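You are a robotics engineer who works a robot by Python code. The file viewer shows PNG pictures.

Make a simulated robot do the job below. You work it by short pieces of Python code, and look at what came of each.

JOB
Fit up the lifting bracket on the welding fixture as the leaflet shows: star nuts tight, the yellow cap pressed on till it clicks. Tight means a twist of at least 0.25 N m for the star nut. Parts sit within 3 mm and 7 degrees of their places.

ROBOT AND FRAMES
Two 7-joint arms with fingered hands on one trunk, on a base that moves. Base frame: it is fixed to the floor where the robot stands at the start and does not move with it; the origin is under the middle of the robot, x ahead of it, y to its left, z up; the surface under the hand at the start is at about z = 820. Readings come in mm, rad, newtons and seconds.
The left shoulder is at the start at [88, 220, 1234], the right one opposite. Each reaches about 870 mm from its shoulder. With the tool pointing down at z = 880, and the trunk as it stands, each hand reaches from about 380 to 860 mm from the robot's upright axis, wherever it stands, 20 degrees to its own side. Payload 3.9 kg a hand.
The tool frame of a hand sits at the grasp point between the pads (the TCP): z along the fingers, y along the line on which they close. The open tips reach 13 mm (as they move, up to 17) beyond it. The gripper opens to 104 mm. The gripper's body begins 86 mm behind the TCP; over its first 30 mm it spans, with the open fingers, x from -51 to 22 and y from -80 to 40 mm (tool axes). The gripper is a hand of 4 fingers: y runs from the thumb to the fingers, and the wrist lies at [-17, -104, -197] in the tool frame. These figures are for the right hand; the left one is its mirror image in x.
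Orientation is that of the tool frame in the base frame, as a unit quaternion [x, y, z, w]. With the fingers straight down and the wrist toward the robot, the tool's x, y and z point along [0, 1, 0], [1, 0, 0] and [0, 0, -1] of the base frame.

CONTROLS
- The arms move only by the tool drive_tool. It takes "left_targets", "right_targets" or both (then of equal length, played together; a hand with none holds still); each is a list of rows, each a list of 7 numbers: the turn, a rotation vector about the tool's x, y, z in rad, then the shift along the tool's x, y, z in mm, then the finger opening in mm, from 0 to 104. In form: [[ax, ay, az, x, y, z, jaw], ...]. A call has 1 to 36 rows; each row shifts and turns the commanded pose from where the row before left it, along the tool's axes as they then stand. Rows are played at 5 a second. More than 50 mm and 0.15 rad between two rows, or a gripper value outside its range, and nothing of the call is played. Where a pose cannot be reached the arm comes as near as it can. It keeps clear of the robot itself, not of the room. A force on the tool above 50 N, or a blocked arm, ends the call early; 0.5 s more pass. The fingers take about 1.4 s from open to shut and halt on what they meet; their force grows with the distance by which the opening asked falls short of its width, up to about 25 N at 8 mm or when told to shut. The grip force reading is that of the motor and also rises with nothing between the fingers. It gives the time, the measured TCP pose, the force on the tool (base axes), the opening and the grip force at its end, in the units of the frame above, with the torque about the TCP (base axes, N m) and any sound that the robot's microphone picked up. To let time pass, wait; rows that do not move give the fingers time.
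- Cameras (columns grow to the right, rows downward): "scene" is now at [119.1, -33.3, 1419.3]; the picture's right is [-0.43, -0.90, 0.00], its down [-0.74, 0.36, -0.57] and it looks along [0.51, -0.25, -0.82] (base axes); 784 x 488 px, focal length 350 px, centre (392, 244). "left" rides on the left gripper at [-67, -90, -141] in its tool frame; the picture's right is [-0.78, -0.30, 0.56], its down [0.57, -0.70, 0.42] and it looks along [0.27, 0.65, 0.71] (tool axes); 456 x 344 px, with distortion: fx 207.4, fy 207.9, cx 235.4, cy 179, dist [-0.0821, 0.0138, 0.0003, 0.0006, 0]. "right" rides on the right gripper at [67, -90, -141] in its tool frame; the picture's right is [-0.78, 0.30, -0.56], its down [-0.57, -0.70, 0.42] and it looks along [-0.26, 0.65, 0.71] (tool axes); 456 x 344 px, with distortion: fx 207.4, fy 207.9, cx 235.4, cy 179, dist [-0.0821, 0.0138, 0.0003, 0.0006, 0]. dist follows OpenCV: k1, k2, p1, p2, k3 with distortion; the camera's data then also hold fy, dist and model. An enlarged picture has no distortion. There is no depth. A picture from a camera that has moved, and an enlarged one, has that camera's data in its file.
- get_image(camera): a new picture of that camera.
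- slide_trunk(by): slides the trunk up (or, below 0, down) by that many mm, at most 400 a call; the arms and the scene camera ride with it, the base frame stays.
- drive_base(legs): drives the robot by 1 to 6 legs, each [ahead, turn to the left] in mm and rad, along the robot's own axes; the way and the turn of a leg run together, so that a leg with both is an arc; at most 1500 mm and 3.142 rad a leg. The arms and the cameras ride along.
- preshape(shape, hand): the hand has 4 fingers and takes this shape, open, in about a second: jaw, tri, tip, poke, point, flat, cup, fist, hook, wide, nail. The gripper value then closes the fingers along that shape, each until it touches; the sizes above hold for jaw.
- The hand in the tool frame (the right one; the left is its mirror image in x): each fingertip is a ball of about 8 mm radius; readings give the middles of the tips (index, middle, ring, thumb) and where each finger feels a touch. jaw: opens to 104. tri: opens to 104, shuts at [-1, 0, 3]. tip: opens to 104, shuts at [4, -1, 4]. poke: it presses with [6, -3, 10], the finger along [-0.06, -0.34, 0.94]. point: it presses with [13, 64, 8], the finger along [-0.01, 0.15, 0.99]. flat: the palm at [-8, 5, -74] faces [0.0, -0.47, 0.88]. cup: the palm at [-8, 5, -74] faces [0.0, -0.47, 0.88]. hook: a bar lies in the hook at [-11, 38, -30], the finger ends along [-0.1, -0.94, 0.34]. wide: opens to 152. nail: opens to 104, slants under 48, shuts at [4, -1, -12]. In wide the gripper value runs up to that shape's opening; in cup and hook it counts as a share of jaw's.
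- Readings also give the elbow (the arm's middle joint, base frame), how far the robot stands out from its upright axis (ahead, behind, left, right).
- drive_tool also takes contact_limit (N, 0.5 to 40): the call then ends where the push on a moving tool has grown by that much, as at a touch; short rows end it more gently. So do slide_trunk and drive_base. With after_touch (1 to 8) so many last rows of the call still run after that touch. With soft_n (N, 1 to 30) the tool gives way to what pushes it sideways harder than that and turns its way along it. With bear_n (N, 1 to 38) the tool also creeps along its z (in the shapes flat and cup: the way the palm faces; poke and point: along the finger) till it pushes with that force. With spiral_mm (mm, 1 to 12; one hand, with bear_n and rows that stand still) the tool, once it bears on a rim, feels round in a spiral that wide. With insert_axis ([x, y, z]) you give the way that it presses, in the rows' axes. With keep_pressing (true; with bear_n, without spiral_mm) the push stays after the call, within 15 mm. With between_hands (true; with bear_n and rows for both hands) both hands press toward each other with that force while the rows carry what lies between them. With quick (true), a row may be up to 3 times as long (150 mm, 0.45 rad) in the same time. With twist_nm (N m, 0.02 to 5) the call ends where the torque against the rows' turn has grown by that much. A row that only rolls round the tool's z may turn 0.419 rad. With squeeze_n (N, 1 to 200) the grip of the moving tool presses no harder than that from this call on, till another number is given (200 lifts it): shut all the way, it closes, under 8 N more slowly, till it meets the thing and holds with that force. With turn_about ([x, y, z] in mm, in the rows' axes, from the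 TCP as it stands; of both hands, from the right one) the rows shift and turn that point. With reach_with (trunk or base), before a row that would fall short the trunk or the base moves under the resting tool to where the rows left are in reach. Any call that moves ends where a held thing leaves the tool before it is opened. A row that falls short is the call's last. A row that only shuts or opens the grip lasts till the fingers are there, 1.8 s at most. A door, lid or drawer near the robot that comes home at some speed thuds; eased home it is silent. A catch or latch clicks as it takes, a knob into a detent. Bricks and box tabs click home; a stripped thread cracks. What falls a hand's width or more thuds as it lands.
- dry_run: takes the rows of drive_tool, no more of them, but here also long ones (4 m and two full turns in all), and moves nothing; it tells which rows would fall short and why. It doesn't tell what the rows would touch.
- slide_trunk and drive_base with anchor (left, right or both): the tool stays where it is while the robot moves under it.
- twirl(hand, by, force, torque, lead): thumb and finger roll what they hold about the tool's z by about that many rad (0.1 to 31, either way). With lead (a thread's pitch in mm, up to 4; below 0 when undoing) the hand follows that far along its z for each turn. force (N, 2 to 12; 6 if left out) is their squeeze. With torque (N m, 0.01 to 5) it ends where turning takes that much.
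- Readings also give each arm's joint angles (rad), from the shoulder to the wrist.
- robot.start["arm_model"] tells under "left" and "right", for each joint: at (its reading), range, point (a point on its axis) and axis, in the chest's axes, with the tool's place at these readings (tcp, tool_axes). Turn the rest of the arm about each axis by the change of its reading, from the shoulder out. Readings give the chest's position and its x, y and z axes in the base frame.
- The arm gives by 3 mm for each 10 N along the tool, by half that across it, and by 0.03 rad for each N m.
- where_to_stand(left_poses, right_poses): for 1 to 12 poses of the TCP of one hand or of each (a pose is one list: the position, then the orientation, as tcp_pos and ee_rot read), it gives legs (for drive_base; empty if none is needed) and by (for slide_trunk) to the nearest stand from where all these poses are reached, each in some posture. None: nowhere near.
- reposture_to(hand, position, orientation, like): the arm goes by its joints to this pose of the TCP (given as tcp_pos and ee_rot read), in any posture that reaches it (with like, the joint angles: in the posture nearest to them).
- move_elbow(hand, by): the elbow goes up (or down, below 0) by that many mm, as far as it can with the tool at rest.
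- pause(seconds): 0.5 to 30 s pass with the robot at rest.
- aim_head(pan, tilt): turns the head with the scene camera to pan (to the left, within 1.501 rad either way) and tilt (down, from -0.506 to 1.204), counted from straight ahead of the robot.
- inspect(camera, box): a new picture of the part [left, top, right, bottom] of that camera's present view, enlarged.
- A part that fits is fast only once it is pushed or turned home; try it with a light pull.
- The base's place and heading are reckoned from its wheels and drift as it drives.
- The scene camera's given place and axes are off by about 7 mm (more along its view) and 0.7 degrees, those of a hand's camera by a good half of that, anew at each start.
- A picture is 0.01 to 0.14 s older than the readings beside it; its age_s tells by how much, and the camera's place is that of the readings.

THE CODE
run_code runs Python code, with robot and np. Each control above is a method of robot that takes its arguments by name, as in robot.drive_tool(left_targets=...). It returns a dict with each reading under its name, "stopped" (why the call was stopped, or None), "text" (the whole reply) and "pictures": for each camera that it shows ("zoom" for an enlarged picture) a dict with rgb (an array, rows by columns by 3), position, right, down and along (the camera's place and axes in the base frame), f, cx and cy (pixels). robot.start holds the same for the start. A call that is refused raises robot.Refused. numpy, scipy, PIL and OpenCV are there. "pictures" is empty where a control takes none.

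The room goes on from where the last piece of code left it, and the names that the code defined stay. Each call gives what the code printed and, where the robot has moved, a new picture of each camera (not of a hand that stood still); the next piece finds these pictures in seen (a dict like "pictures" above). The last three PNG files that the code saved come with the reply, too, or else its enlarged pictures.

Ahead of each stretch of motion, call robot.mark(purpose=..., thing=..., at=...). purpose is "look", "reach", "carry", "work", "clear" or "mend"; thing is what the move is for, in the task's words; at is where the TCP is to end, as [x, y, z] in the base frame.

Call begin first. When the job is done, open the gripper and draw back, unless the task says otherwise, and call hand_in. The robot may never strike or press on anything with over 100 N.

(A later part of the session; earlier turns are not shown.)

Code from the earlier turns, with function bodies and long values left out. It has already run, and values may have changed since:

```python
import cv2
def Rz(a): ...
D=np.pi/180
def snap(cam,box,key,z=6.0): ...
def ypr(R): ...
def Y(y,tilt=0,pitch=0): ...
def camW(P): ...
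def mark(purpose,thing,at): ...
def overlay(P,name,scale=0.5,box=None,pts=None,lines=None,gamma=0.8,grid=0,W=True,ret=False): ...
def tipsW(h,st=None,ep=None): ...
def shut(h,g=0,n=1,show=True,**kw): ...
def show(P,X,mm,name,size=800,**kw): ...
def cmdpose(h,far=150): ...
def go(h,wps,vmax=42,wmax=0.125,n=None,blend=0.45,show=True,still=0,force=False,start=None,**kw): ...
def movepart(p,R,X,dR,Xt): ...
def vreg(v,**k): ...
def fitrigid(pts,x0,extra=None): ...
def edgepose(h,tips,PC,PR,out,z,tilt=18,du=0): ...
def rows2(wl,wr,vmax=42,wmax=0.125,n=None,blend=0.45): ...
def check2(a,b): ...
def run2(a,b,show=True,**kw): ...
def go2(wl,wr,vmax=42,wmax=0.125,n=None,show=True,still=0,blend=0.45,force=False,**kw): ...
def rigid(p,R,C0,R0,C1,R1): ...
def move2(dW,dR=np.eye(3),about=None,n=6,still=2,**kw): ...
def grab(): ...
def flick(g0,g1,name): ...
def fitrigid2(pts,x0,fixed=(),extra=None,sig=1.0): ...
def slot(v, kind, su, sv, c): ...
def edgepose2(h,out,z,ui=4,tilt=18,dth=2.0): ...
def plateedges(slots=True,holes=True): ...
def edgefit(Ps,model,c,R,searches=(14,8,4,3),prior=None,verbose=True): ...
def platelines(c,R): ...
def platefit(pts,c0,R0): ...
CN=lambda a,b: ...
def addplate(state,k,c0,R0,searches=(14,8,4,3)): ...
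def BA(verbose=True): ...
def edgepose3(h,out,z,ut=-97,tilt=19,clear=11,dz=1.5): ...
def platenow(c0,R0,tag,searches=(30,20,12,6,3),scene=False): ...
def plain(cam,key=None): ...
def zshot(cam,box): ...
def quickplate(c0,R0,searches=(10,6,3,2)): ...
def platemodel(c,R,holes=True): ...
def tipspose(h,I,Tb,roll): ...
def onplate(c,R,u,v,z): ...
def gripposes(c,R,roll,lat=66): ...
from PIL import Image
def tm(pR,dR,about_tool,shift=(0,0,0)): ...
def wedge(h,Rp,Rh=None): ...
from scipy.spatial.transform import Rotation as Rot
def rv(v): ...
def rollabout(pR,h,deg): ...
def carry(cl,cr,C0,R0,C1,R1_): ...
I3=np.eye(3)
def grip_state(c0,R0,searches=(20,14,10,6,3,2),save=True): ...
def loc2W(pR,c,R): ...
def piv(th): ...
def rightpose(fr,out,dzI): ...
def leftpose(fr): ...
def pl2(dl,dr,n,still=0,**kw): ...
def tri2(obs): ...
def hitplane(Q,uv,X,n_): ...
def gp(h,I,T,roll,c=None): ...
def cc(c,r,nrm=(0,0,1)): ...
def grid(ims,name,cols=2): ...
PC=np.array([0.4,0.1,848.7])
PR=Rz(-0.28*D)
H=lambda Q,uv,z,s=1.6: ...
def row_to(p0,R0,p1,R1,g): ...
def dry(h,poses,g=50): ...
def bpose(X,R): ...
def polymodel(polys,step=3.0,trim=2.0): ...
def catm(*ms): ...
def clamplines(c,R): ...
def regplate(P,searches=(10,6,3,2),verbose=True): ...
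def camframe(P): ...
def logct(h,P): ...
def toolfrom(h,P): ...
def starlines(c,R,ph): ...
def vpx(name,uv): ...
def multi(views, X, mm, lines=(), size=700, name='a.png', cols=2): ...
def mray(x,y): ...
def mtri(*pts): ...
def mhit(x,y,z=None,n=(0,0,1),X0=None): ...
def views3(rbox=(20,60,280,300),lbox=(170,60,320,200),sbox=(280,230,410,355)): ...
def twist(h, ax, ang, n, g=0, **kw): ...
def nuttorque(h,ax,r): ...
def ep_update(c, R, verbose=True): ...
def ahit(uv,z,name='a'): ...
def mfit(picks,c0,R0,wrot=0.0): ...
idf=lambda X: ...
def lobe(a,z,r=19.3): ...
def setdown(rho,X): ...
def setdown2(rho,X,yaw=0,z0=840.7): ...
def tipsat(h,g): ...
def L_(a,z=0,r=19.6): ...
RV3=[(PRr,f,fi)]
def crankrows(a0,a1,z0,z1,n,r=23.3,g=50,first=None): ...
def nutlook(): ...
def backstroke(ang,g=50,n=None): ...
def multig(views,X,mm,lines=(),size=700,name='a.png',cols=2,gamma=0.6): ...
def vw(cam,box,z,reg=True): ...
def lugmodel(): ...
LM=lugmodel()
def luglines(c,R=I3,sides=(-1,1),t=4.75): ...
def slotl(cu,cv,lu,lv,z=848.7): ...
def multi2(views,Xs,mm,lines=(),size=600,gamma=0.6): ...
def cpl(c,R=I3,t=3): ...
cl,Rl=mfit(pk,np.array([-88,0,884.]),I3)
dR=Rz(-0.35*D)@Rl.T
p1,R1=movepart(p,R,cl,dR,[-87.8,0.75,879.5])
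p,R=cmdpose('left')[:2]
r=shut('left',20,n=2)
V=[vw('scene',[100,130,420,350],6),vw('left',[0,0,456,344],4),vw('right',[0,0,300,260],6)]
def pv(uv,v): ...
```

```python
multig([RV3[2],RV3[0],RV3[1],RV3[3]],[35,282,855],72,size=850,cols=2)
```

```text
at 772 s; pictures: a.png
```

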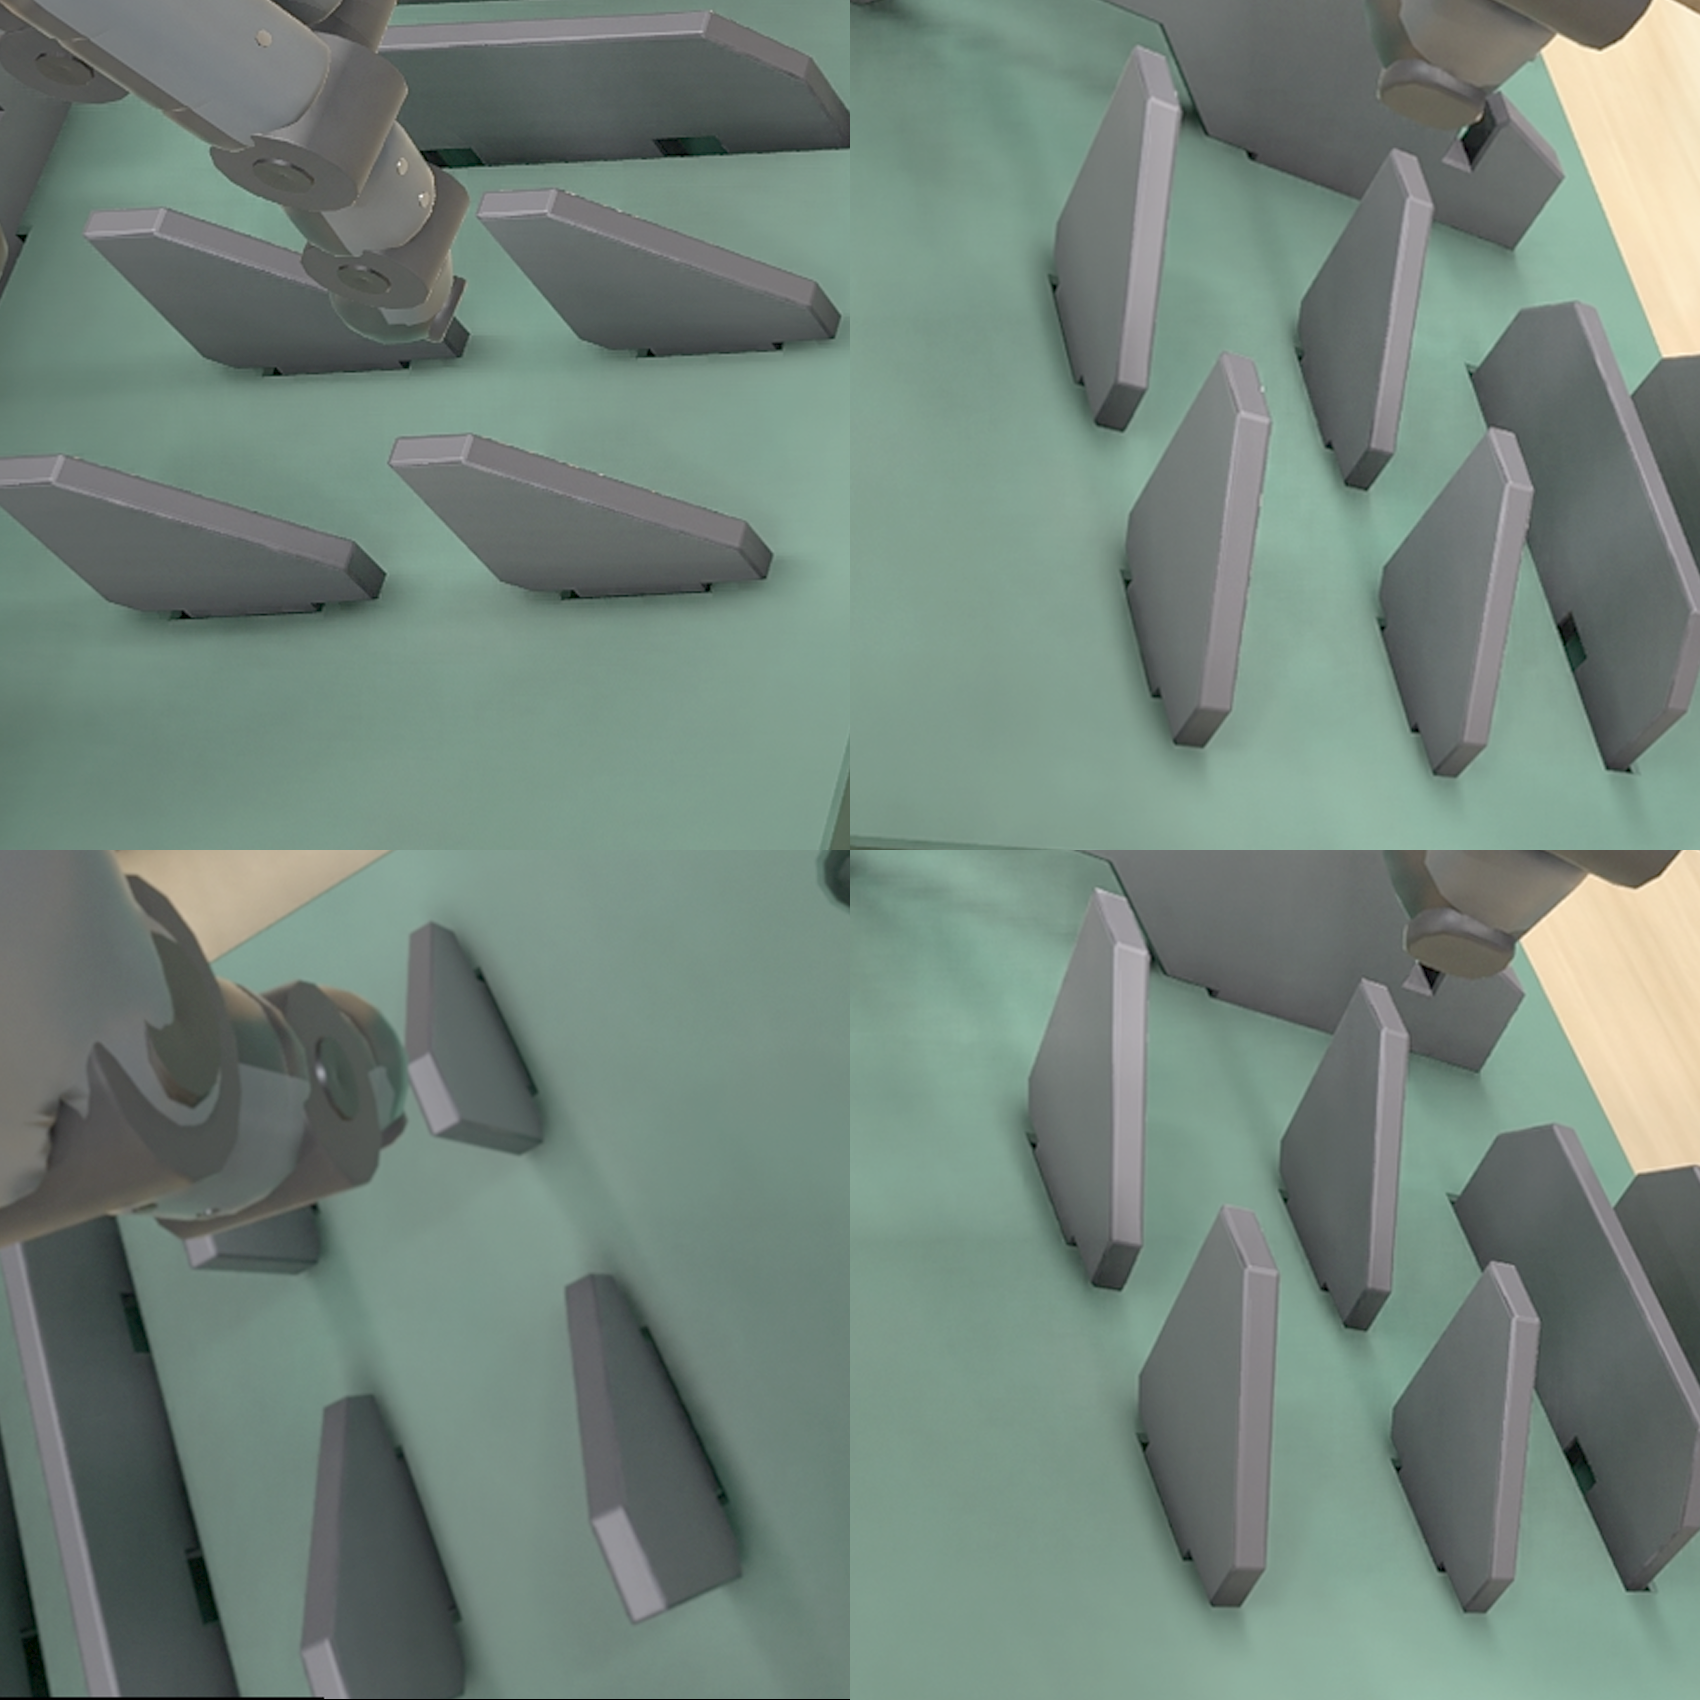

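```python
pts={'GnR top l':[(388,462),(1224,353),(460,1122),(1224,1207)],
'GnR top r':[(464,461),(1240,415),(429,1052),(1249,1268)],
'GnR low top':[(738,548),(1203,708),(433,922),(1239,1568)],
'GnR low bot':[(766,579),(1175,743),(450,931),(1211,1605)],
'GnR tall bot':[(500,581),(1129,515),(543,1138),(1139,1380)],
'GnR slot l':[(560,600),(1120,570),(538,1092),(1136,1432)],
'GnR slot r':[(710,591),(1152,697),(482,966),(1183,1560)],
'GnL top l':[(1139,47),(666,1607),(1095,889)],
'GnL top r':[(55,483),(1150,102),(622,1505),(1117,948)],
'GnL low top':[(346,568),(1119,384),(592,1274),(1114,1243)],
'GnL low bot':[(377,600),(1096,426),(612,1275),(1092,1286)],
'GnL tall bot':[(108,600),(1056,228),(742,1575),(1029,1080)],
'GnL slot l':[(170,620),(1048,275),(730,1500),(1026,1132)],
'GnL slot r':[(322,611),(1076,386),(650,1325),(1067,1246)],
'GfR top l':[(477,218),(1489,429),(220,1256),(1490,1263)],
'GfR top r':[(549,217),(1510,487),(1514,1317)],
'GfR low bot':[(835,338),(1434,773),(1464,1610)],
'GfL top l':[(83,238),(1392,151),(1363,981)],
'GfL top r':[(155,236),(1409,201),(330,1637),(1384,1031)],
'GfL low bot':[(461,358),(1346,485),(374,1396),(1344,1327)],
}
for k,v in pts.items(): print(k,*mtri(*v))
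print([(k,np.round(mhit(*uv,848.7),1)) for k,uv in []])
```

```text
GnR top l [ 11.42 269.19 877.21] [0.92 0.49 1.15 0.36]
GnR top r [ 11.36 257.41 877.11] [0.51 0.44 0.82 0.34]
GnR low top [ 11.5  226.82 847.53] [0.52 0.59 1.06 0.58]
GnR low bot [ 11.27 226.62 838.02] [0.24 0.27 0.19 0.03]
GnR tall bot [ 10.85 268.56 841.65] [0.9  0.37 0.71 0.55]
GnR slot l [  9.17 260.4  837.77] [0.51 0.52 0.57 0.2 ]
GnR slot r [  9.14 235.37 837.81] [0.6  0.54 0.96 0.26]
GnL top l [ 11.06 333.36 877.26] [0.85 1.11 0.32]
GnL top r [ 11.32 322.06 876.66] [0.83 0.53 0.99 0.39]
GnL low top [ 11.38 291.4  847.41] [0.75 0.6  1.06 0.47]
GnL low bot [ 11.12 291.37 837.62] [0.66 0.67 0.78 0.19]
GnL tall bot [ 11.23 333.82 841.05] [1.12 0.88 0.95 0.31]
GnL slot l [  9.12 325.05 837.63] [0.8  0.68 0.99 0.4 ]
GnL slot r [  9.28 300.   837.37] [0.91 0.78 1.22 0.32]
GfR top l [ 60.99 269.32 876.75] [0.69 0.45 1.31 0.42]
GfR top r [ 62.28 258.33 875.88] [0.33 0.54 0.32]
GfR low bot [ 62.38 227.6  836.6 ] [0.04 0.09 0.14]
GfL top l [ 63.26 336.5  875.06] [0.23 0.23 0.36]
GfL top r [ 61.18 322.31 876.43] [0.84 0.73 1.   0.44]
GfL low bot [ 61.26 291.7  837.29] [0.54 0.6  0.81 0.18]
[]
at 772 s; pictures: none, as the robot has not moved
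```

```python
GM=np.array([(0,4),(0,40),(12,40),(42.5,10),(42.5,0),(33,0),(33,-6.5),(10,-6.5),(10,0),(4,0),(0,4)],float)
def gl(c,R=I3,t=3):
    # c: foot point under the tall edge; local y: s runs along -y (tall side left)
    return [np.array(c)+np.c_[np.full(len(GM),s*t),-GM[:,0],GM[:,1]]@R.T for s in(-1,1)]
RG=Y(-180,-8)
def gpose(c,Rp=I3):
    R=Rp@RG; X=np.array(c)+Rp@[0,-10.5,21]   # index contact
    return X-R@np.array([-7.3,-0.7,3.7]),R
GR={'nR':[14.3,269.5,836.6],'nL':[14.3,334,836.6],'fR':[64.4,269.7,836.6],'fL':[64.3,334.2,836.6]}
def gdest(su,sv):
    Rp=PR@(Rz(np.pi) if sv>0 else I3)
    return PC*[1,1,0]+PR@[su*40,sv*27.5,0]+[0,0,848.7],Rp
p,R=cmdpose('left')[:2]
for k,c in GR.items():
    pg,Rg=gpose(c)
    print(k,np.round(pg,1),dry('left',[(p+[-8,0,60],R),(np.array([-60,120,950.]),Rg),(pg+[0,0,50],Rg),(pg,Rg)],20))
for su in(-1,1):
    pd,Rd=gpose(*gdest(su,-1)); print(su,np.round(pd,1),dry('left',[(p+[-8,0,90],R),(pd+[0,0,110],Rd),(pd,Rd)],20))
```

```text
nR [ 13.6 251.3 860.2] every row is in reach
nL [ 13.6 315.8 860.2] every row is in reach
fR [ 63.7 251.5 860.2] every row is in reach
fL [ 63.6 316.  860.2] every row is in reach
-1 [-40.5 -45.4 872.3] every row is in reach
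1 [ 39.5 -45.8 872.3] every row is in reach
at 772 s; pictures: scene
```

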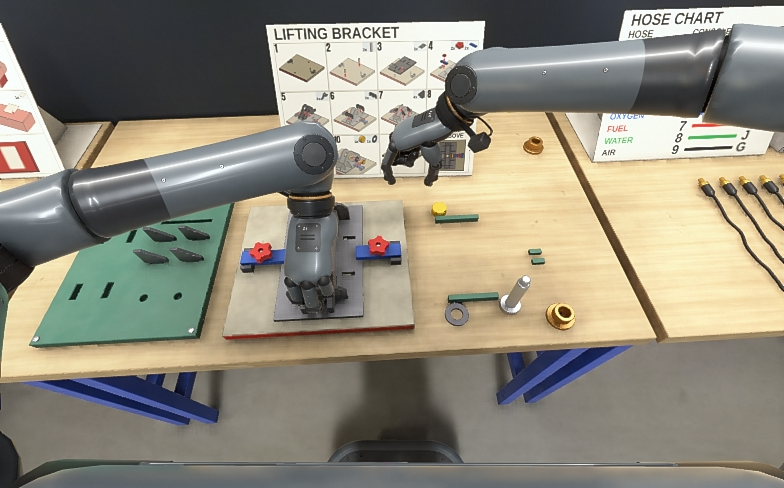

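```python
p,R=cmdpose('left')[:2]
pg,Rg=gpose(GR['nR'])
mark('reach','gusset',pg)
wl=[(p+[-8,0,52],R,20),(np.array([-85,110,945.]),Y(-180,-4),20),(pg+[-3,-14,70],Rg,20),(pg+[0,-3,36],Rg,20),(pg,Rg,20)]
wr=[(np.array([40,-270,950.]),Y(70),50)]
r=go2(wl,wr,vmax=40,still=1)
T=tipsW('left')
V=[vw('scene',[100,130,420,350],6),vw('left',[0,0,456,344],4,False),vw('right',[0,0,456,260],5)]
multig(V[:2],np.array(GR['nR'])+[0,-20,25],50,lines=[cc(T[i],8,(1,0,0)) for i in (0,1,3)]+gl(GR['nR']),size=750,cols=2)
print(T)
```

```text
t 775.3 stopped: None
left W [ 12.83 252.37 859.5 ] yaw/tilt [179.81  -8.02  -0.34] F [ 0.07 -0.19 -0.2 ] T [ 0.01  0.01 -0.02] gap 20.4 grip 0.1
   tips [[-7.7, 18.3, 4.3], [10.8, 17.0, 3.7], [30.1, -7.4, -53.6], [0.5, -18.3, 3.0]] q [1.031, 1.19, -1.307, 1.538, 1.777, -1.833, -2.484]
right W [  40.04 -270.26  950.  ] yaw/tilt [69.92 -0.28 -0.23] F [ 0.35  0.78 -0.4 ] T [-0.01 -0.    0.03] gap 50.7 grip 0.1
   tips [[9.4, 32.2, 3.9], [-11.0, -2.9, -46.1], [-29.5, -6.8, -53.8], [0.3, -34.1, 2.5]] q [1.571, 1.318, -1.723, 2.023, 2.019, -0.585, -0.546]
   >> left joints allow a turn about the tool's z of: [0.698, -2.269]
   >> right joints allow a turn about the tool's z of: [0.175, -2.967]
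   >> stops so far: 1, the hardest at 76 N
n 176 inl 0.89 c [  1.31  -0.16 848.47] ypr [-0.34 -0.92 -0.05]
n 118 inl 0.96 c [  0.39  -0.53 849.15] ypr [-0.34 -0.11  0.76]
[[ -5.47 260.64 856.43]
 [ -4.23 242.24 854.43]
 [ 20.43 215.07 908.33]
 [ 31.11 252.25 856.35]]
at 775 s; pictures: scene, right, left, a.png
```

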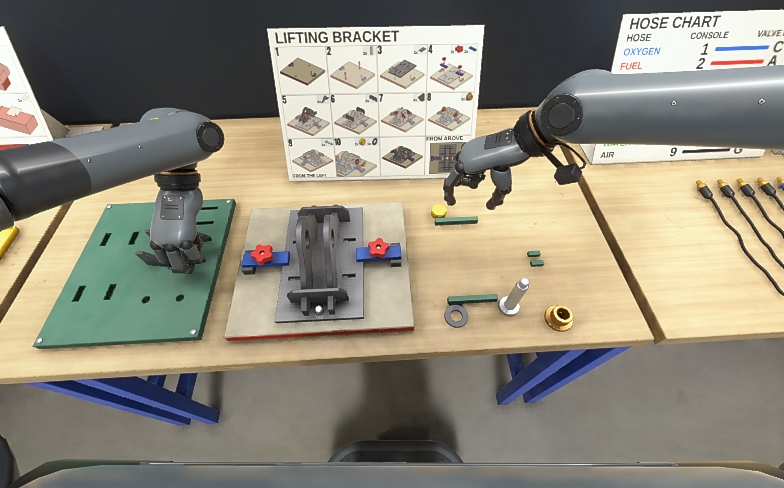

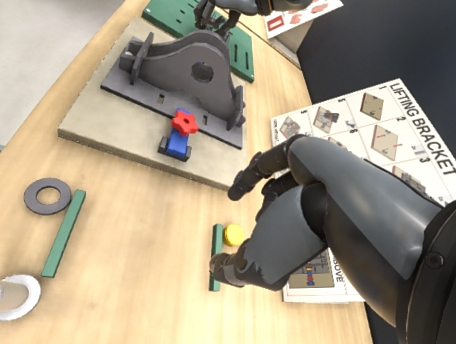

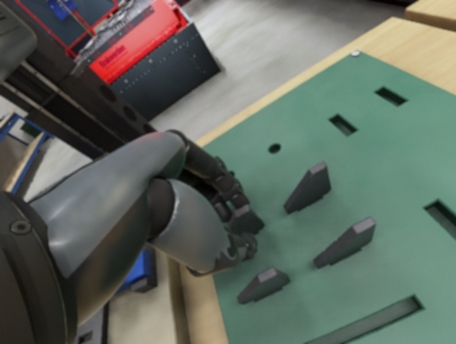

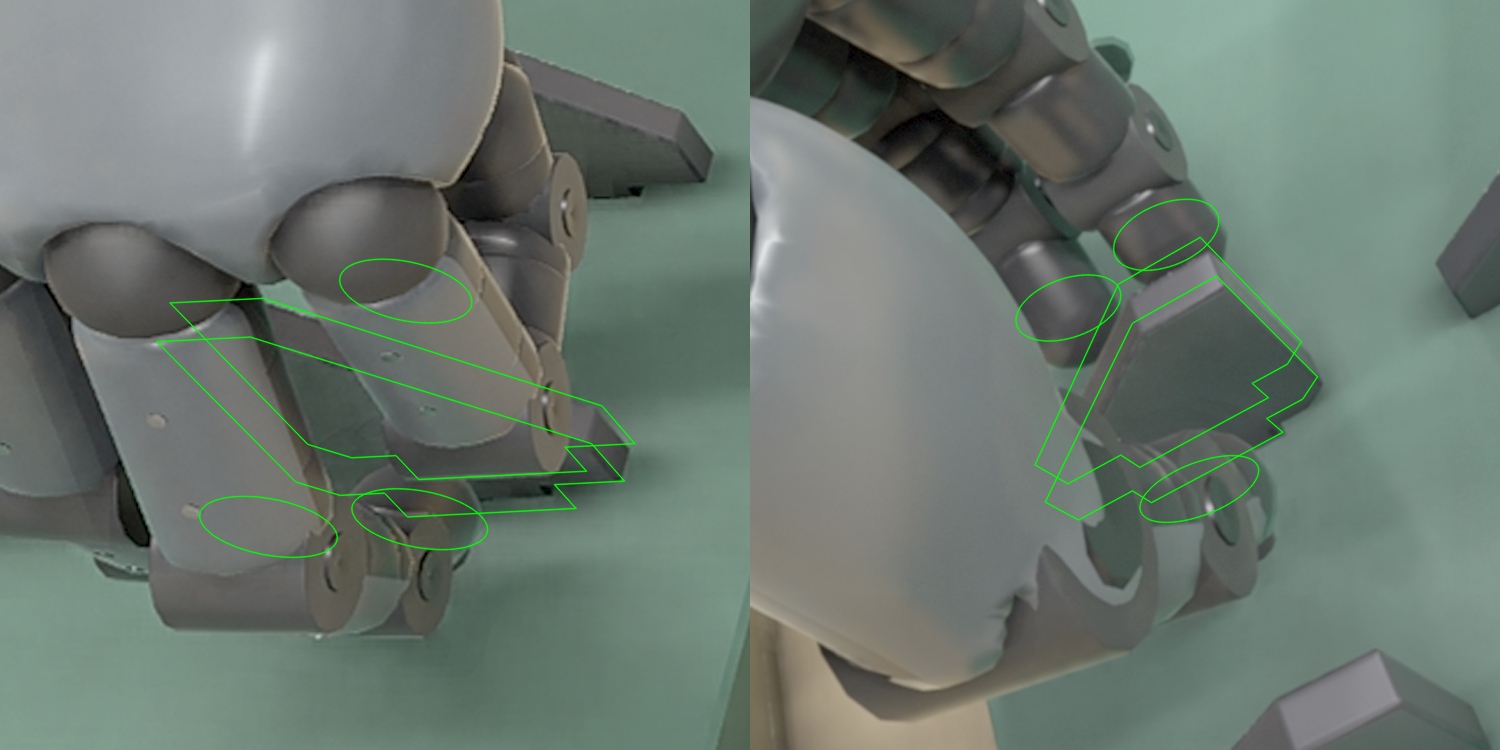

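```python
r=shut('left',0,n=5,squeeze_n=8)
assert r['left_grip_force']>4 and 'left_touch' in r
p,R=cmdpose('left')[:2]
cd,Rp=gdest(1,-1); pd,Rd=gpose(cd,Rp)
mark('carry','gusset',pd)
r=go('left',[(p+[0,0,16],R,0)],vmax=10,show=False)
assert 'left_touch' in r
ph=pd+[0,-2.5,14]
r=go('left',[(p+[0,-15,80],R,0),(np.array([30,70,1003.]),Rd,0),(np.array([40,-56,1003.]),Rd,0),(ph+[0,-7,40],Rd,0),(ph,Rd,0)],vmax=36,still=1)
V=[vw('scene',[230,130,420,350],6),vw('left',[0,0,456,344],4,False),vw('right',[40,0,300,200],6)]
multig(V,cd+[0,-20,22],48,lines=gl(cd+[0,-2.5,14],Rp),size=620,cols=3)
```

```text
t 777.7 stopped: None
left W [ 12.77 252.25 859.8 ] yaw/tilt [179.81  -8.02  -0.34] F [ 0.09  0.04 -0.1 ] T [ 0.02  0.02 -0.01] gap 3.4 grip 7.9
   tips [[-7.0, 7.8, 3.8], [10.8, 7.3, 3.5], [30.0, -6.0, -62.8], [-0.1, -10.6, 2.0]] q [1.031, 1.192, -1.307, 1.539, 1.777, -1.833, -2.482]
   >> left_mean force: [-0.15, -0.05, 0.06]
   >> left_touch: [[-7.4, 2.8, 4.6], [10.4, 1.3, 3.7], -, [0.0, -4.8, 1.1]]
   >> right_mean force: [-0.09, 0.07, -0.16]
   >> left joints allow a turn about the tool's z of: [0.698, -2.269]
   >> stops so far: 1, the hardest at 76 N
t 782.3 stopped: None
left W [ 38.85 -49.97 882.7 ] yaw/tilt [179.41  -7.89  -0.18] F [-0.43 -0.27 -0.7 ] T [ 0.01 -0.04 -0.01] gap 3.3 grip 8.4
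   tips [[-7.0, 7.8, 3.8], [10.8, 7.3, 3.5], [29.8, -5.1, -64.0], [-0.1, -10.6, 2.0]] q [1.415, 0.552, -1.51, 1.262, 2.073, -1.744, -2.089]
   >> left_touch: [[-7.5, 2.3, 4.4], [10.8, 0.5, 3.8], -, [0.3, -3.8, 2.9]]
   >> left joints allow a turn about the tool's z of: [1.222, -1.745]
   >> stops so far: 1, the hardest at 76 N
n 159 inl 0.92 c [  1.24  -0.24 848.79] ypr [-0.3  -0.91 -0.14]
n 117 inl 0.85 c [  0.75  -0.43 849.2 ] ypr [-0.25 -0.01  1.  ]
at 782 s; pictures: scene, left, a.png
```

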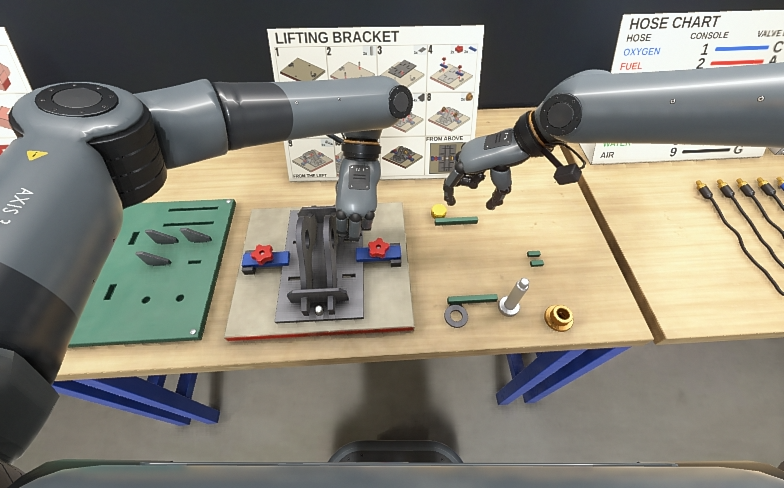

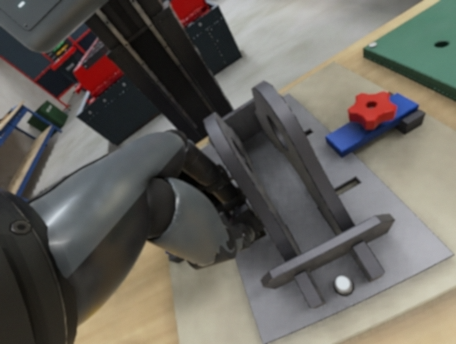

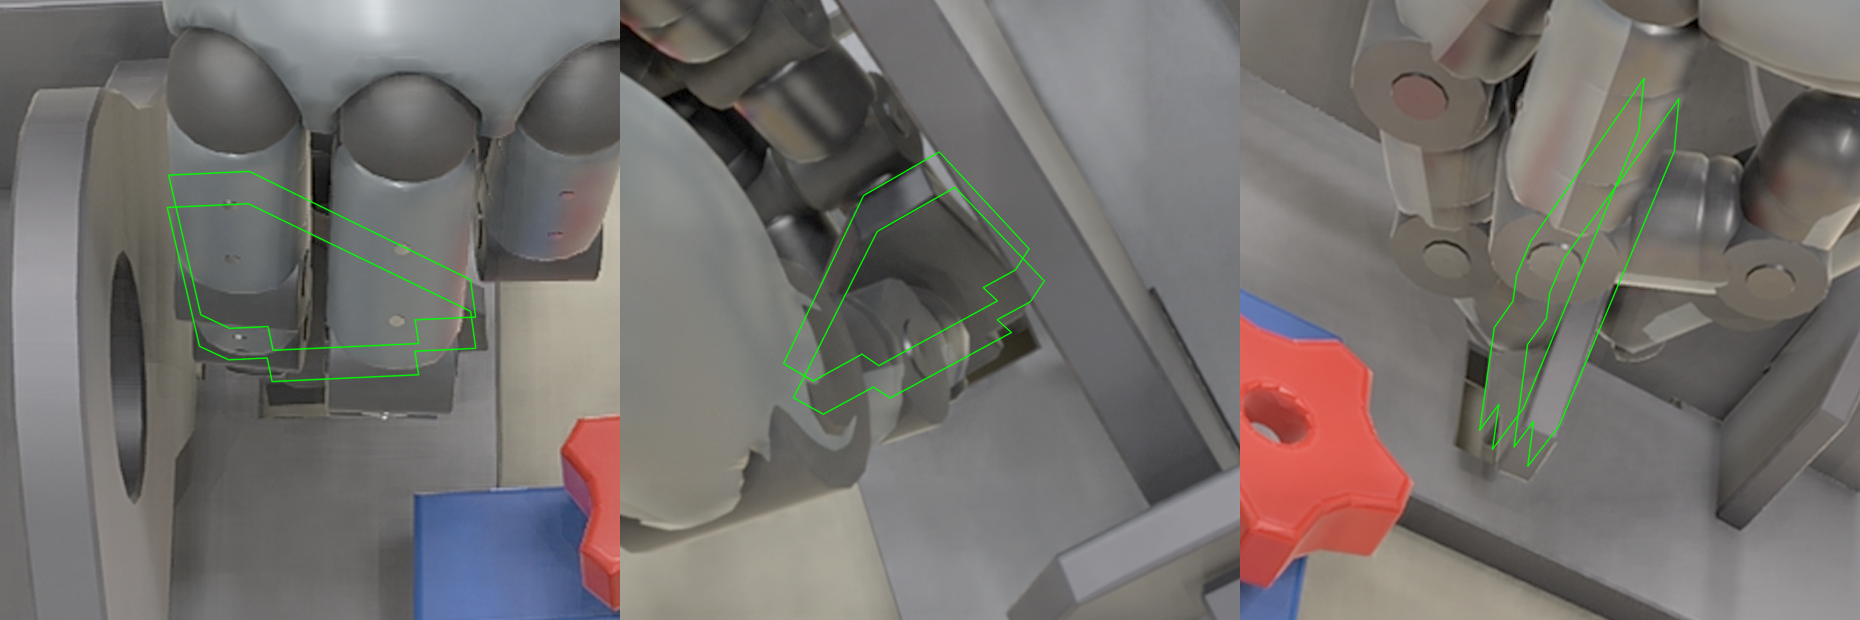

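```python
from matplotlib.path import Path as MP
```

```text
Traceback (most recent call last):
  File "code235", line 1, in <module>
    from matplotlib.path import Path as MP
ModuleNotFoundError: No module named 'matplotlib'
at 782 s; pictures: none, as the robot has not moved
```

```python
LC={'L':np.array([0.4,22.1,848.7]),'R':np.array([0.25,-21.9,848.7])}
LO=LM[:25]
def inpoly(pts,poly):
    c=np.array(poly,np.float32).reshape(-1,1,2); return np.array([cv2.pointPolygonTest(c,(float(a),float(b)),True) for a,b in pts])
CPO=np.array([(-50,0),(-50,30),(-38,44),(38,44),(50,30),(50,0)],float)
def visible(X,o):
    vis=np.ones(len(X),bool); Xl=(X-PC*[1,1,0])@PR; ol=(o-PC*[1,1,0])@PR
    for ax,vals,poly in ((1,(-27,-22,-17,17,22,27),np.vstack([LO,[[-114,0]]])),(0,(-91,-85,85,91),CPO)):
        for v in vals:
            d=ol-Xl; t=(v-Xl[:,ax])/np.where(abs(d[:,ax])<1e-6,1e-6,d[:,ax]); Hh=Xl+t[:,None]*d
            m=(t*np.linalg.norm(d,axis=1)>1.5)&(t<1)
            q=np.c_[Hh[:,1-ax],Hh[:,2]-848.7]
            ins=np.zeros(len(X),bool); ins[m]=inpoly(q[m],poly)>-1.5
            vis&=~ins
    # clamps and nuts
    for sv in(-1,1):
        d=ol-Xl
        for z in (852,860.7,872,880.7):
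            t=(z-Xl[:,2])/d[:,2]; Hh=Xl+t[:,None]*d; m=t>0
            if z<861: vis&=~(m&(abs(Hh[:,0])<14.5)&(abs(Hh[:,1]-sv*105)<44)); vis&=~(m&(abs(Hh[:,0])<24)&(abs(Hh[:,1]-sv*136)<12))
            else: vis&=~(m&(np.hypot(Hh[:,0],Hh[:,1]-sv*105)<21))
    return vis
SLOTS_OPEN=[(a,b) for a in(-1,1) for b in(-1,1)]
def asmmodel(o):
    polys=[(slotl(0,0,244,150)[:4],True),(np.array([[-140,-160,840.7],[140,-160,840.7],[140,160,840.7],[-140,160,840.7]]),True)]
    for a,b in SLOTS_OPEN: polys.append((slotl(a*40,b*49,8,24.5)[:4],True))
    for k,c in LC.items():
        s=np.sign(o[1]-c[1])
        if abs(o[1]-c[1])>40:
            polys.append((c+np.c_[LO[:,0],np.full(len(LO),-s*5),LO[:,1]][6:19]@PR.T,False))
            polys.append((c+np.array([[-114,s*5,21],[-114,s*5,0],[-95,s*5,0]])@PR.T,False)); polys.append((c+np.array([[114,s*5,21],[114,s*5,0],[95,s*5,0]])@PR.T,False))
            polys.append((c+np.array([[-34,s*5,0],[-16.4,s*5,18],[16.4,s*5,18],[34,s*5,0]])@PR.T,False))
    X,Tn=polymodel(polys,step=3.0,trim=1.5); m=visible(X,o)
    return X[m],Tn[m]
def regasm(P,searches=(9,5,3,2),verbose=True,ret=False):
    o=np.array(camW(P)['position']); X,Tn=asmmodel(o)
    pr=lambda c,R: np.r_[(c-PC)/1.5,Rot.from_matrix(R).as_rotvec()/0.004]
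    c,R=edgefit([P],(X-PC,Tn),PC,I3,searches,prior=pr,verbose=verbose)[:2]
    f=lambda Y_: PC+(np.array(Y_)-c)@R; fi=lambda Y_: c+(np.array(Y_)-PC)@R.T
    return (f,fi,X) if ret else (f,fi)
def vw(cam,box,z,reg=True):
    P_=snap(cam,box,'v_'+cam,z=z)
    if cam!='scene': logct(cam,P_)
    if not reg: return (P_,idf,idf)
    f,fi=regasm(P_); return (P_,f,fi)
V=[vw('scene',[215,130,425,350],6),vw('left',[0,0,456,344],4),vw('right',[40,0,300,210],6)]
ims=[]
for P_,f,fi in V:
    X=asmmodel(np.array(camW(P_)['position']))[0]
    show(P_,fi(np.array([0,0,870.])),165,'a.png',size=620,lines=[np.array([x,x+[0.3,0.3,0]]) for x in fi(X)]); ims.append(Image.open('a.png').copy())
grid(ims,'a.png',3)
```

```text
n 662 inl 0.85 c [  0.15  -0.   846.85] ypr [ 0.08 -0.08  0.07]
n 338 inl 0.93 c [  0.35  -0.69 847.55] ypr [-0.    0.24 -0.05]
n 454 inl 0.94 c [  0.65   1.08 848.09] ypr [-0.36 -0.47  1.12]
at 782 s; pictures: a.png
```

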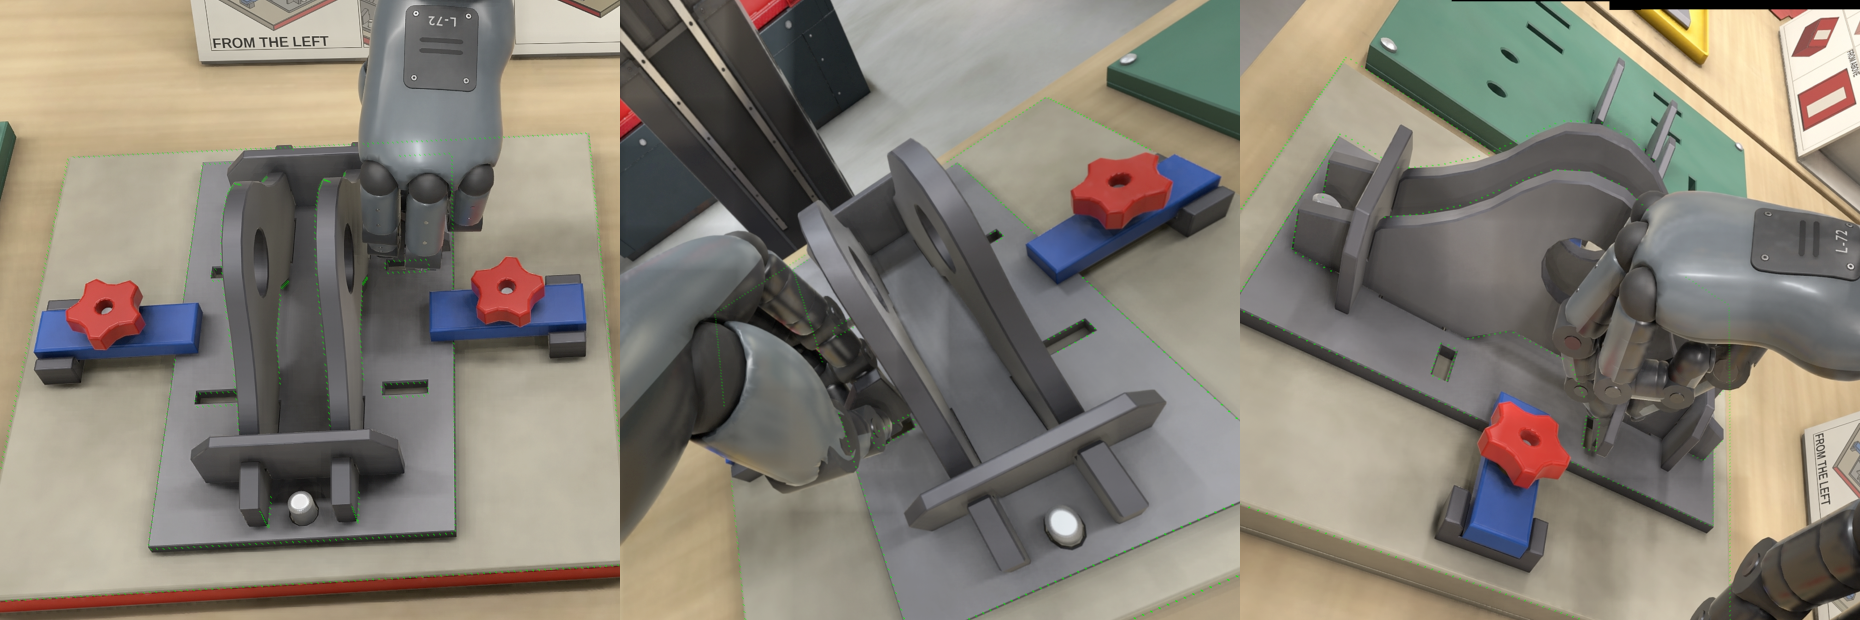

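```python
FX=np.array([[-140,-160,840.7],[140,-160,840.7],[140,160,840.7],[-140,160,840.7],[-140,-160,840.7]])
Ls=[slotl(0,0,244,150),FX]+[slotl(a*40,b*49,8,24.5) for a in(-1,1) for b in(-1,1)]+luglines(LC['R'],PR,sides=(-1,),t=5)
P_,f,fi=V[2]
overlay(P_,'a.png',1.0,None,lines=[fi(l) for l in Ls]+[(l,(255,0,255)) for l in Ls])
P_,f,fi=V[0]
overlay(P_,'b.png',1.0,None,lines=[fi(l) for l in Ls]+[(l,(255,0,255)) for l in Ls])
```

```text
at 782 s; pictures: a.png, b.png
```

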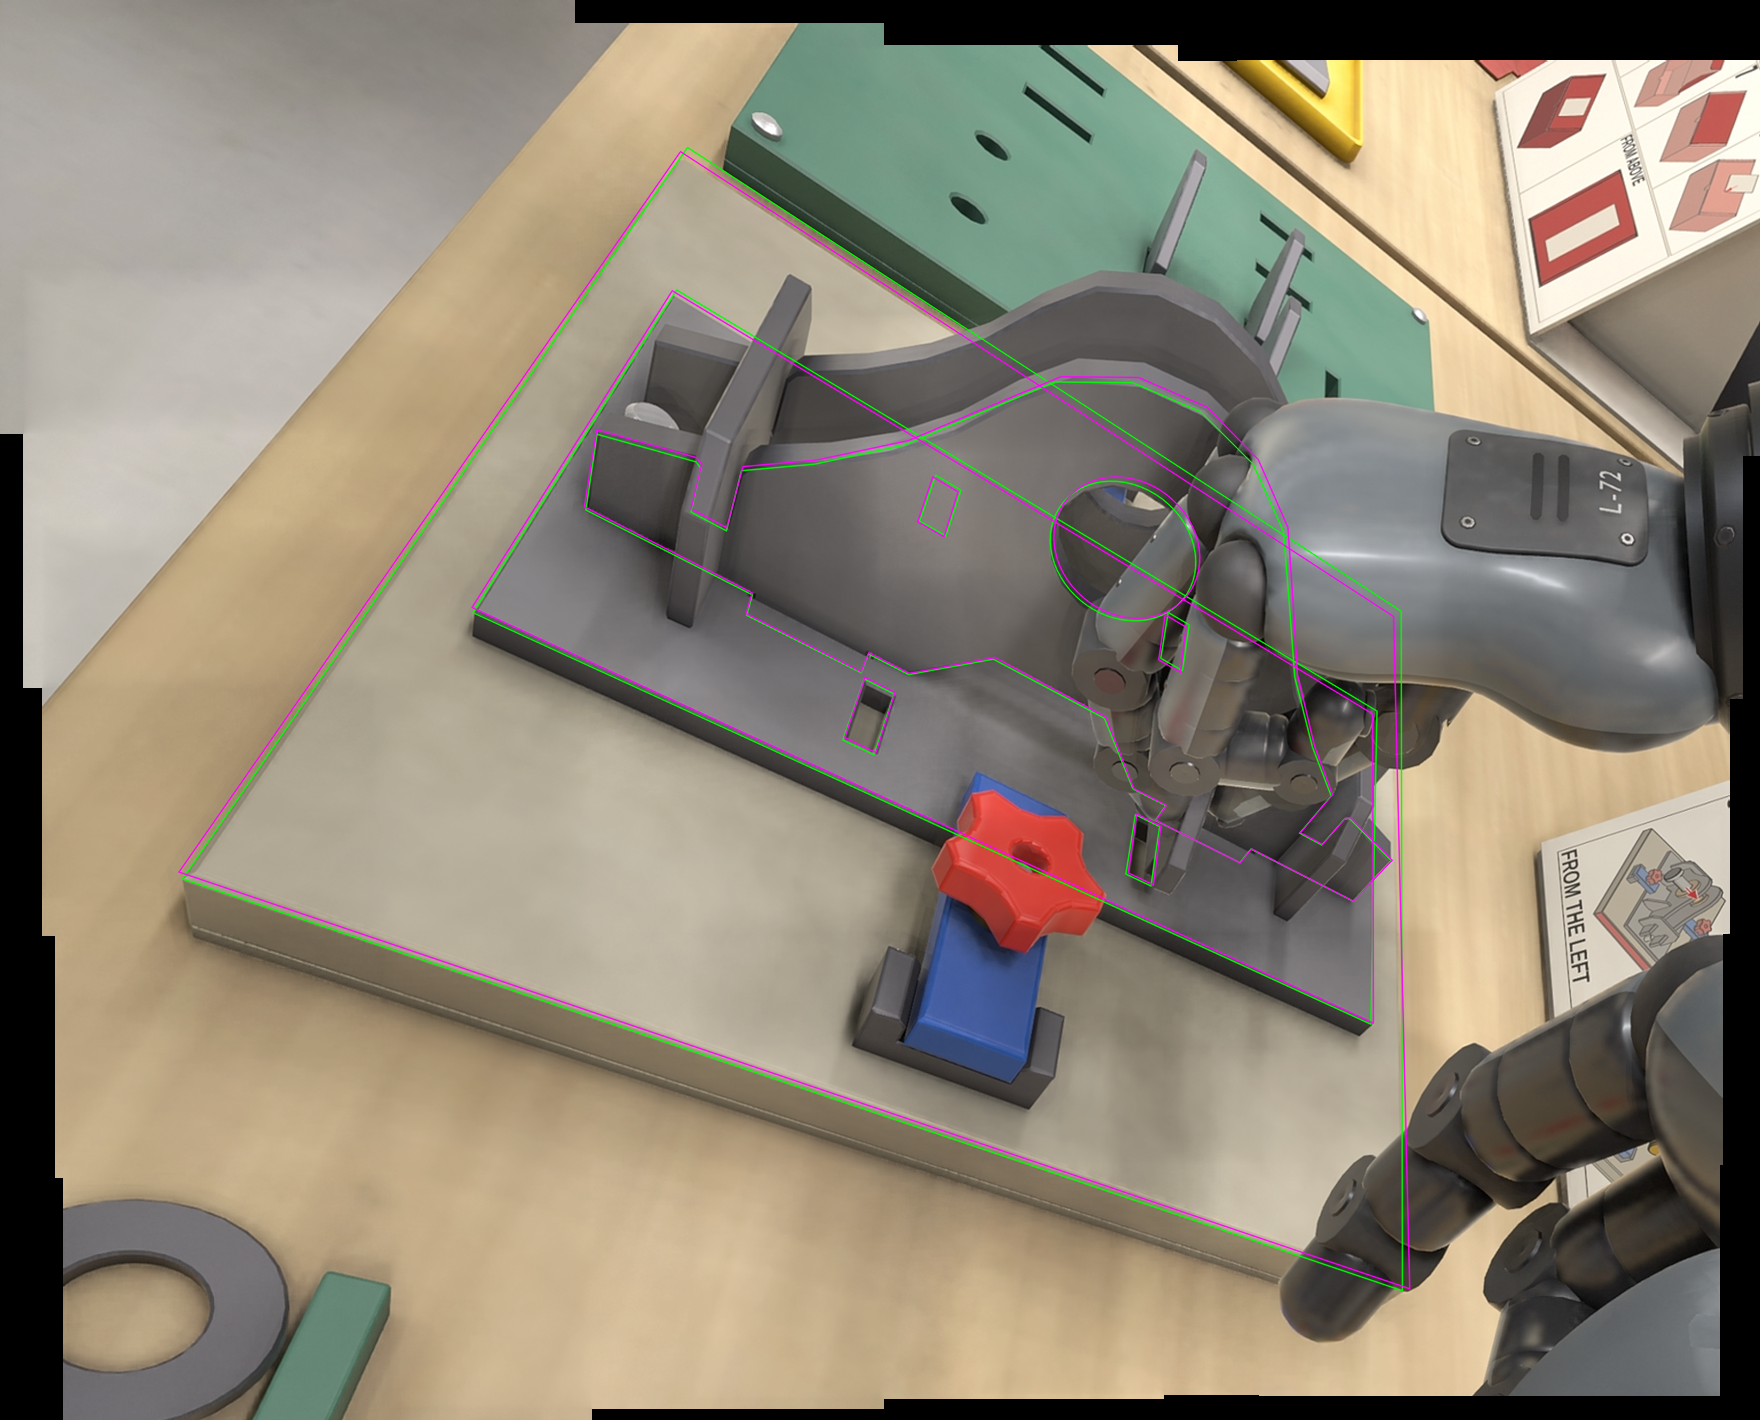

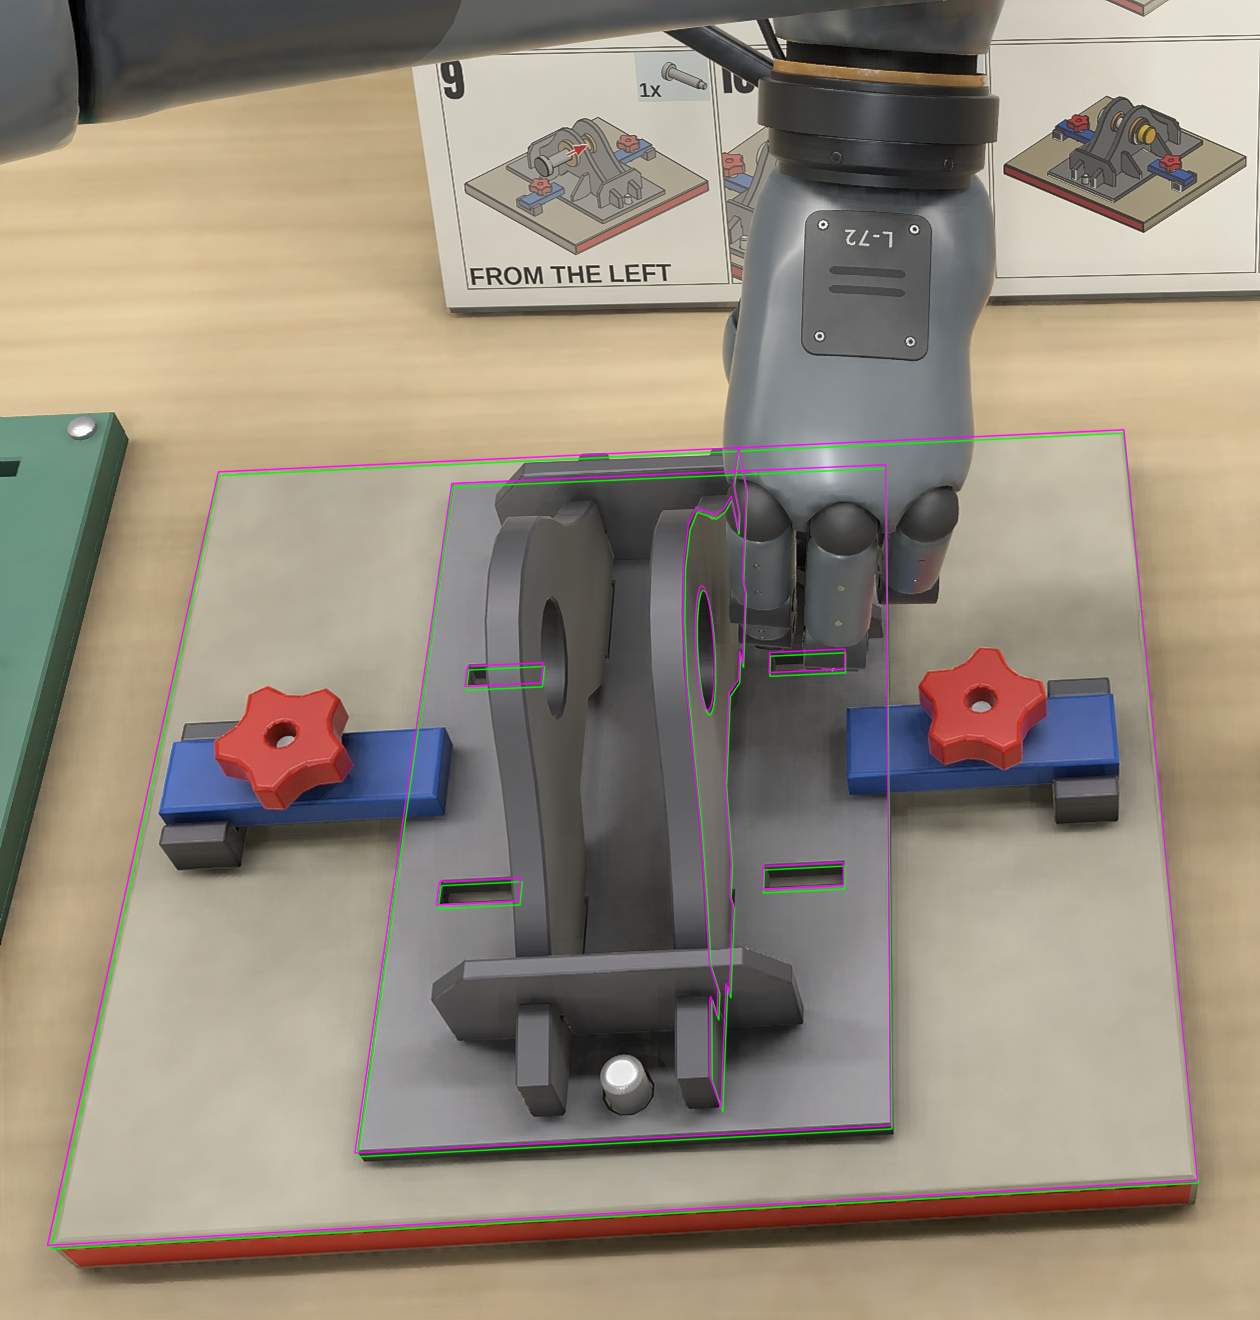

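```python
def asmmodel(o):
    polys=[(slotl(0,0,244,150)[:4],True)]
    for a,b in SLOTS_OPEN: polys.append((slotl(a*40,b*49,8,24.3)[:4],True))
    for k,c in LC.items():
        s=np.sign(o[1]-c[1])
        if abs(o[1]-c[1])>40:
            polys.append((c+np.c_[LO[:,0],np.full(len(LO),-s*5),LO[:,1]][9:16]@PR.T,False))
            polys.append((c+np.array([[-34,s*5,0],[-16.4,s*5,18],[16.4,s*5,18],[34,s*5,0]])@PR.T,False))
    X,Tn=polymodel(polys,step=2.5,trim=1.5); m=visible(X,o)
    return X[m],Tn[m]
def regasm(P,searches=(8,4,3,2),verbose=True):
    o=np.array(camW(P)['position']); X,Tn=asmmodel(o)
    c0=PC+(np.array([0.7,-0.2,-0.4]) if P['cam']=='scene' else 0)
    pr=lambda c,R: np.repeat(np.r_[(c-c0)/1.5,Rot.from_matrix(R).as_rotvec()/0.005],8)
    c,R=edgefit([P],(X-PC,Tn),c0,I3,searches,prior=pr,verbose=verbose)[:2]
    return (lambda Y_: PC+(np.array(Y_)-c)@R),(lambda Y_: c+(np.array(Y_)-PC)@R.T)
V=[(v[0],)+regasm(v[0]) for v in V]
SG=[slotl(a*40,b*49,8,24.3) for a in(-1,1) for b in(-1,1)]
multig(V,cd+[0,-22,14],34,lines=SG,size=620,cols=3,gamma=0.5)
```

```text
n 453 inl 0.91 c [  2.08   0.34 846.7 ] ypr [ 0.07 -0.06  0.24]
n 282 inl 0.96 c [  0.43  -0.5  848.21] ypr [-0.03  0.12  0.03]
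n 305 inl 0.94 c [  0.83   0.35 847.46] ypr [ 0.07  0.02 -0.  ]
at 782 s; pictures: a.png
```

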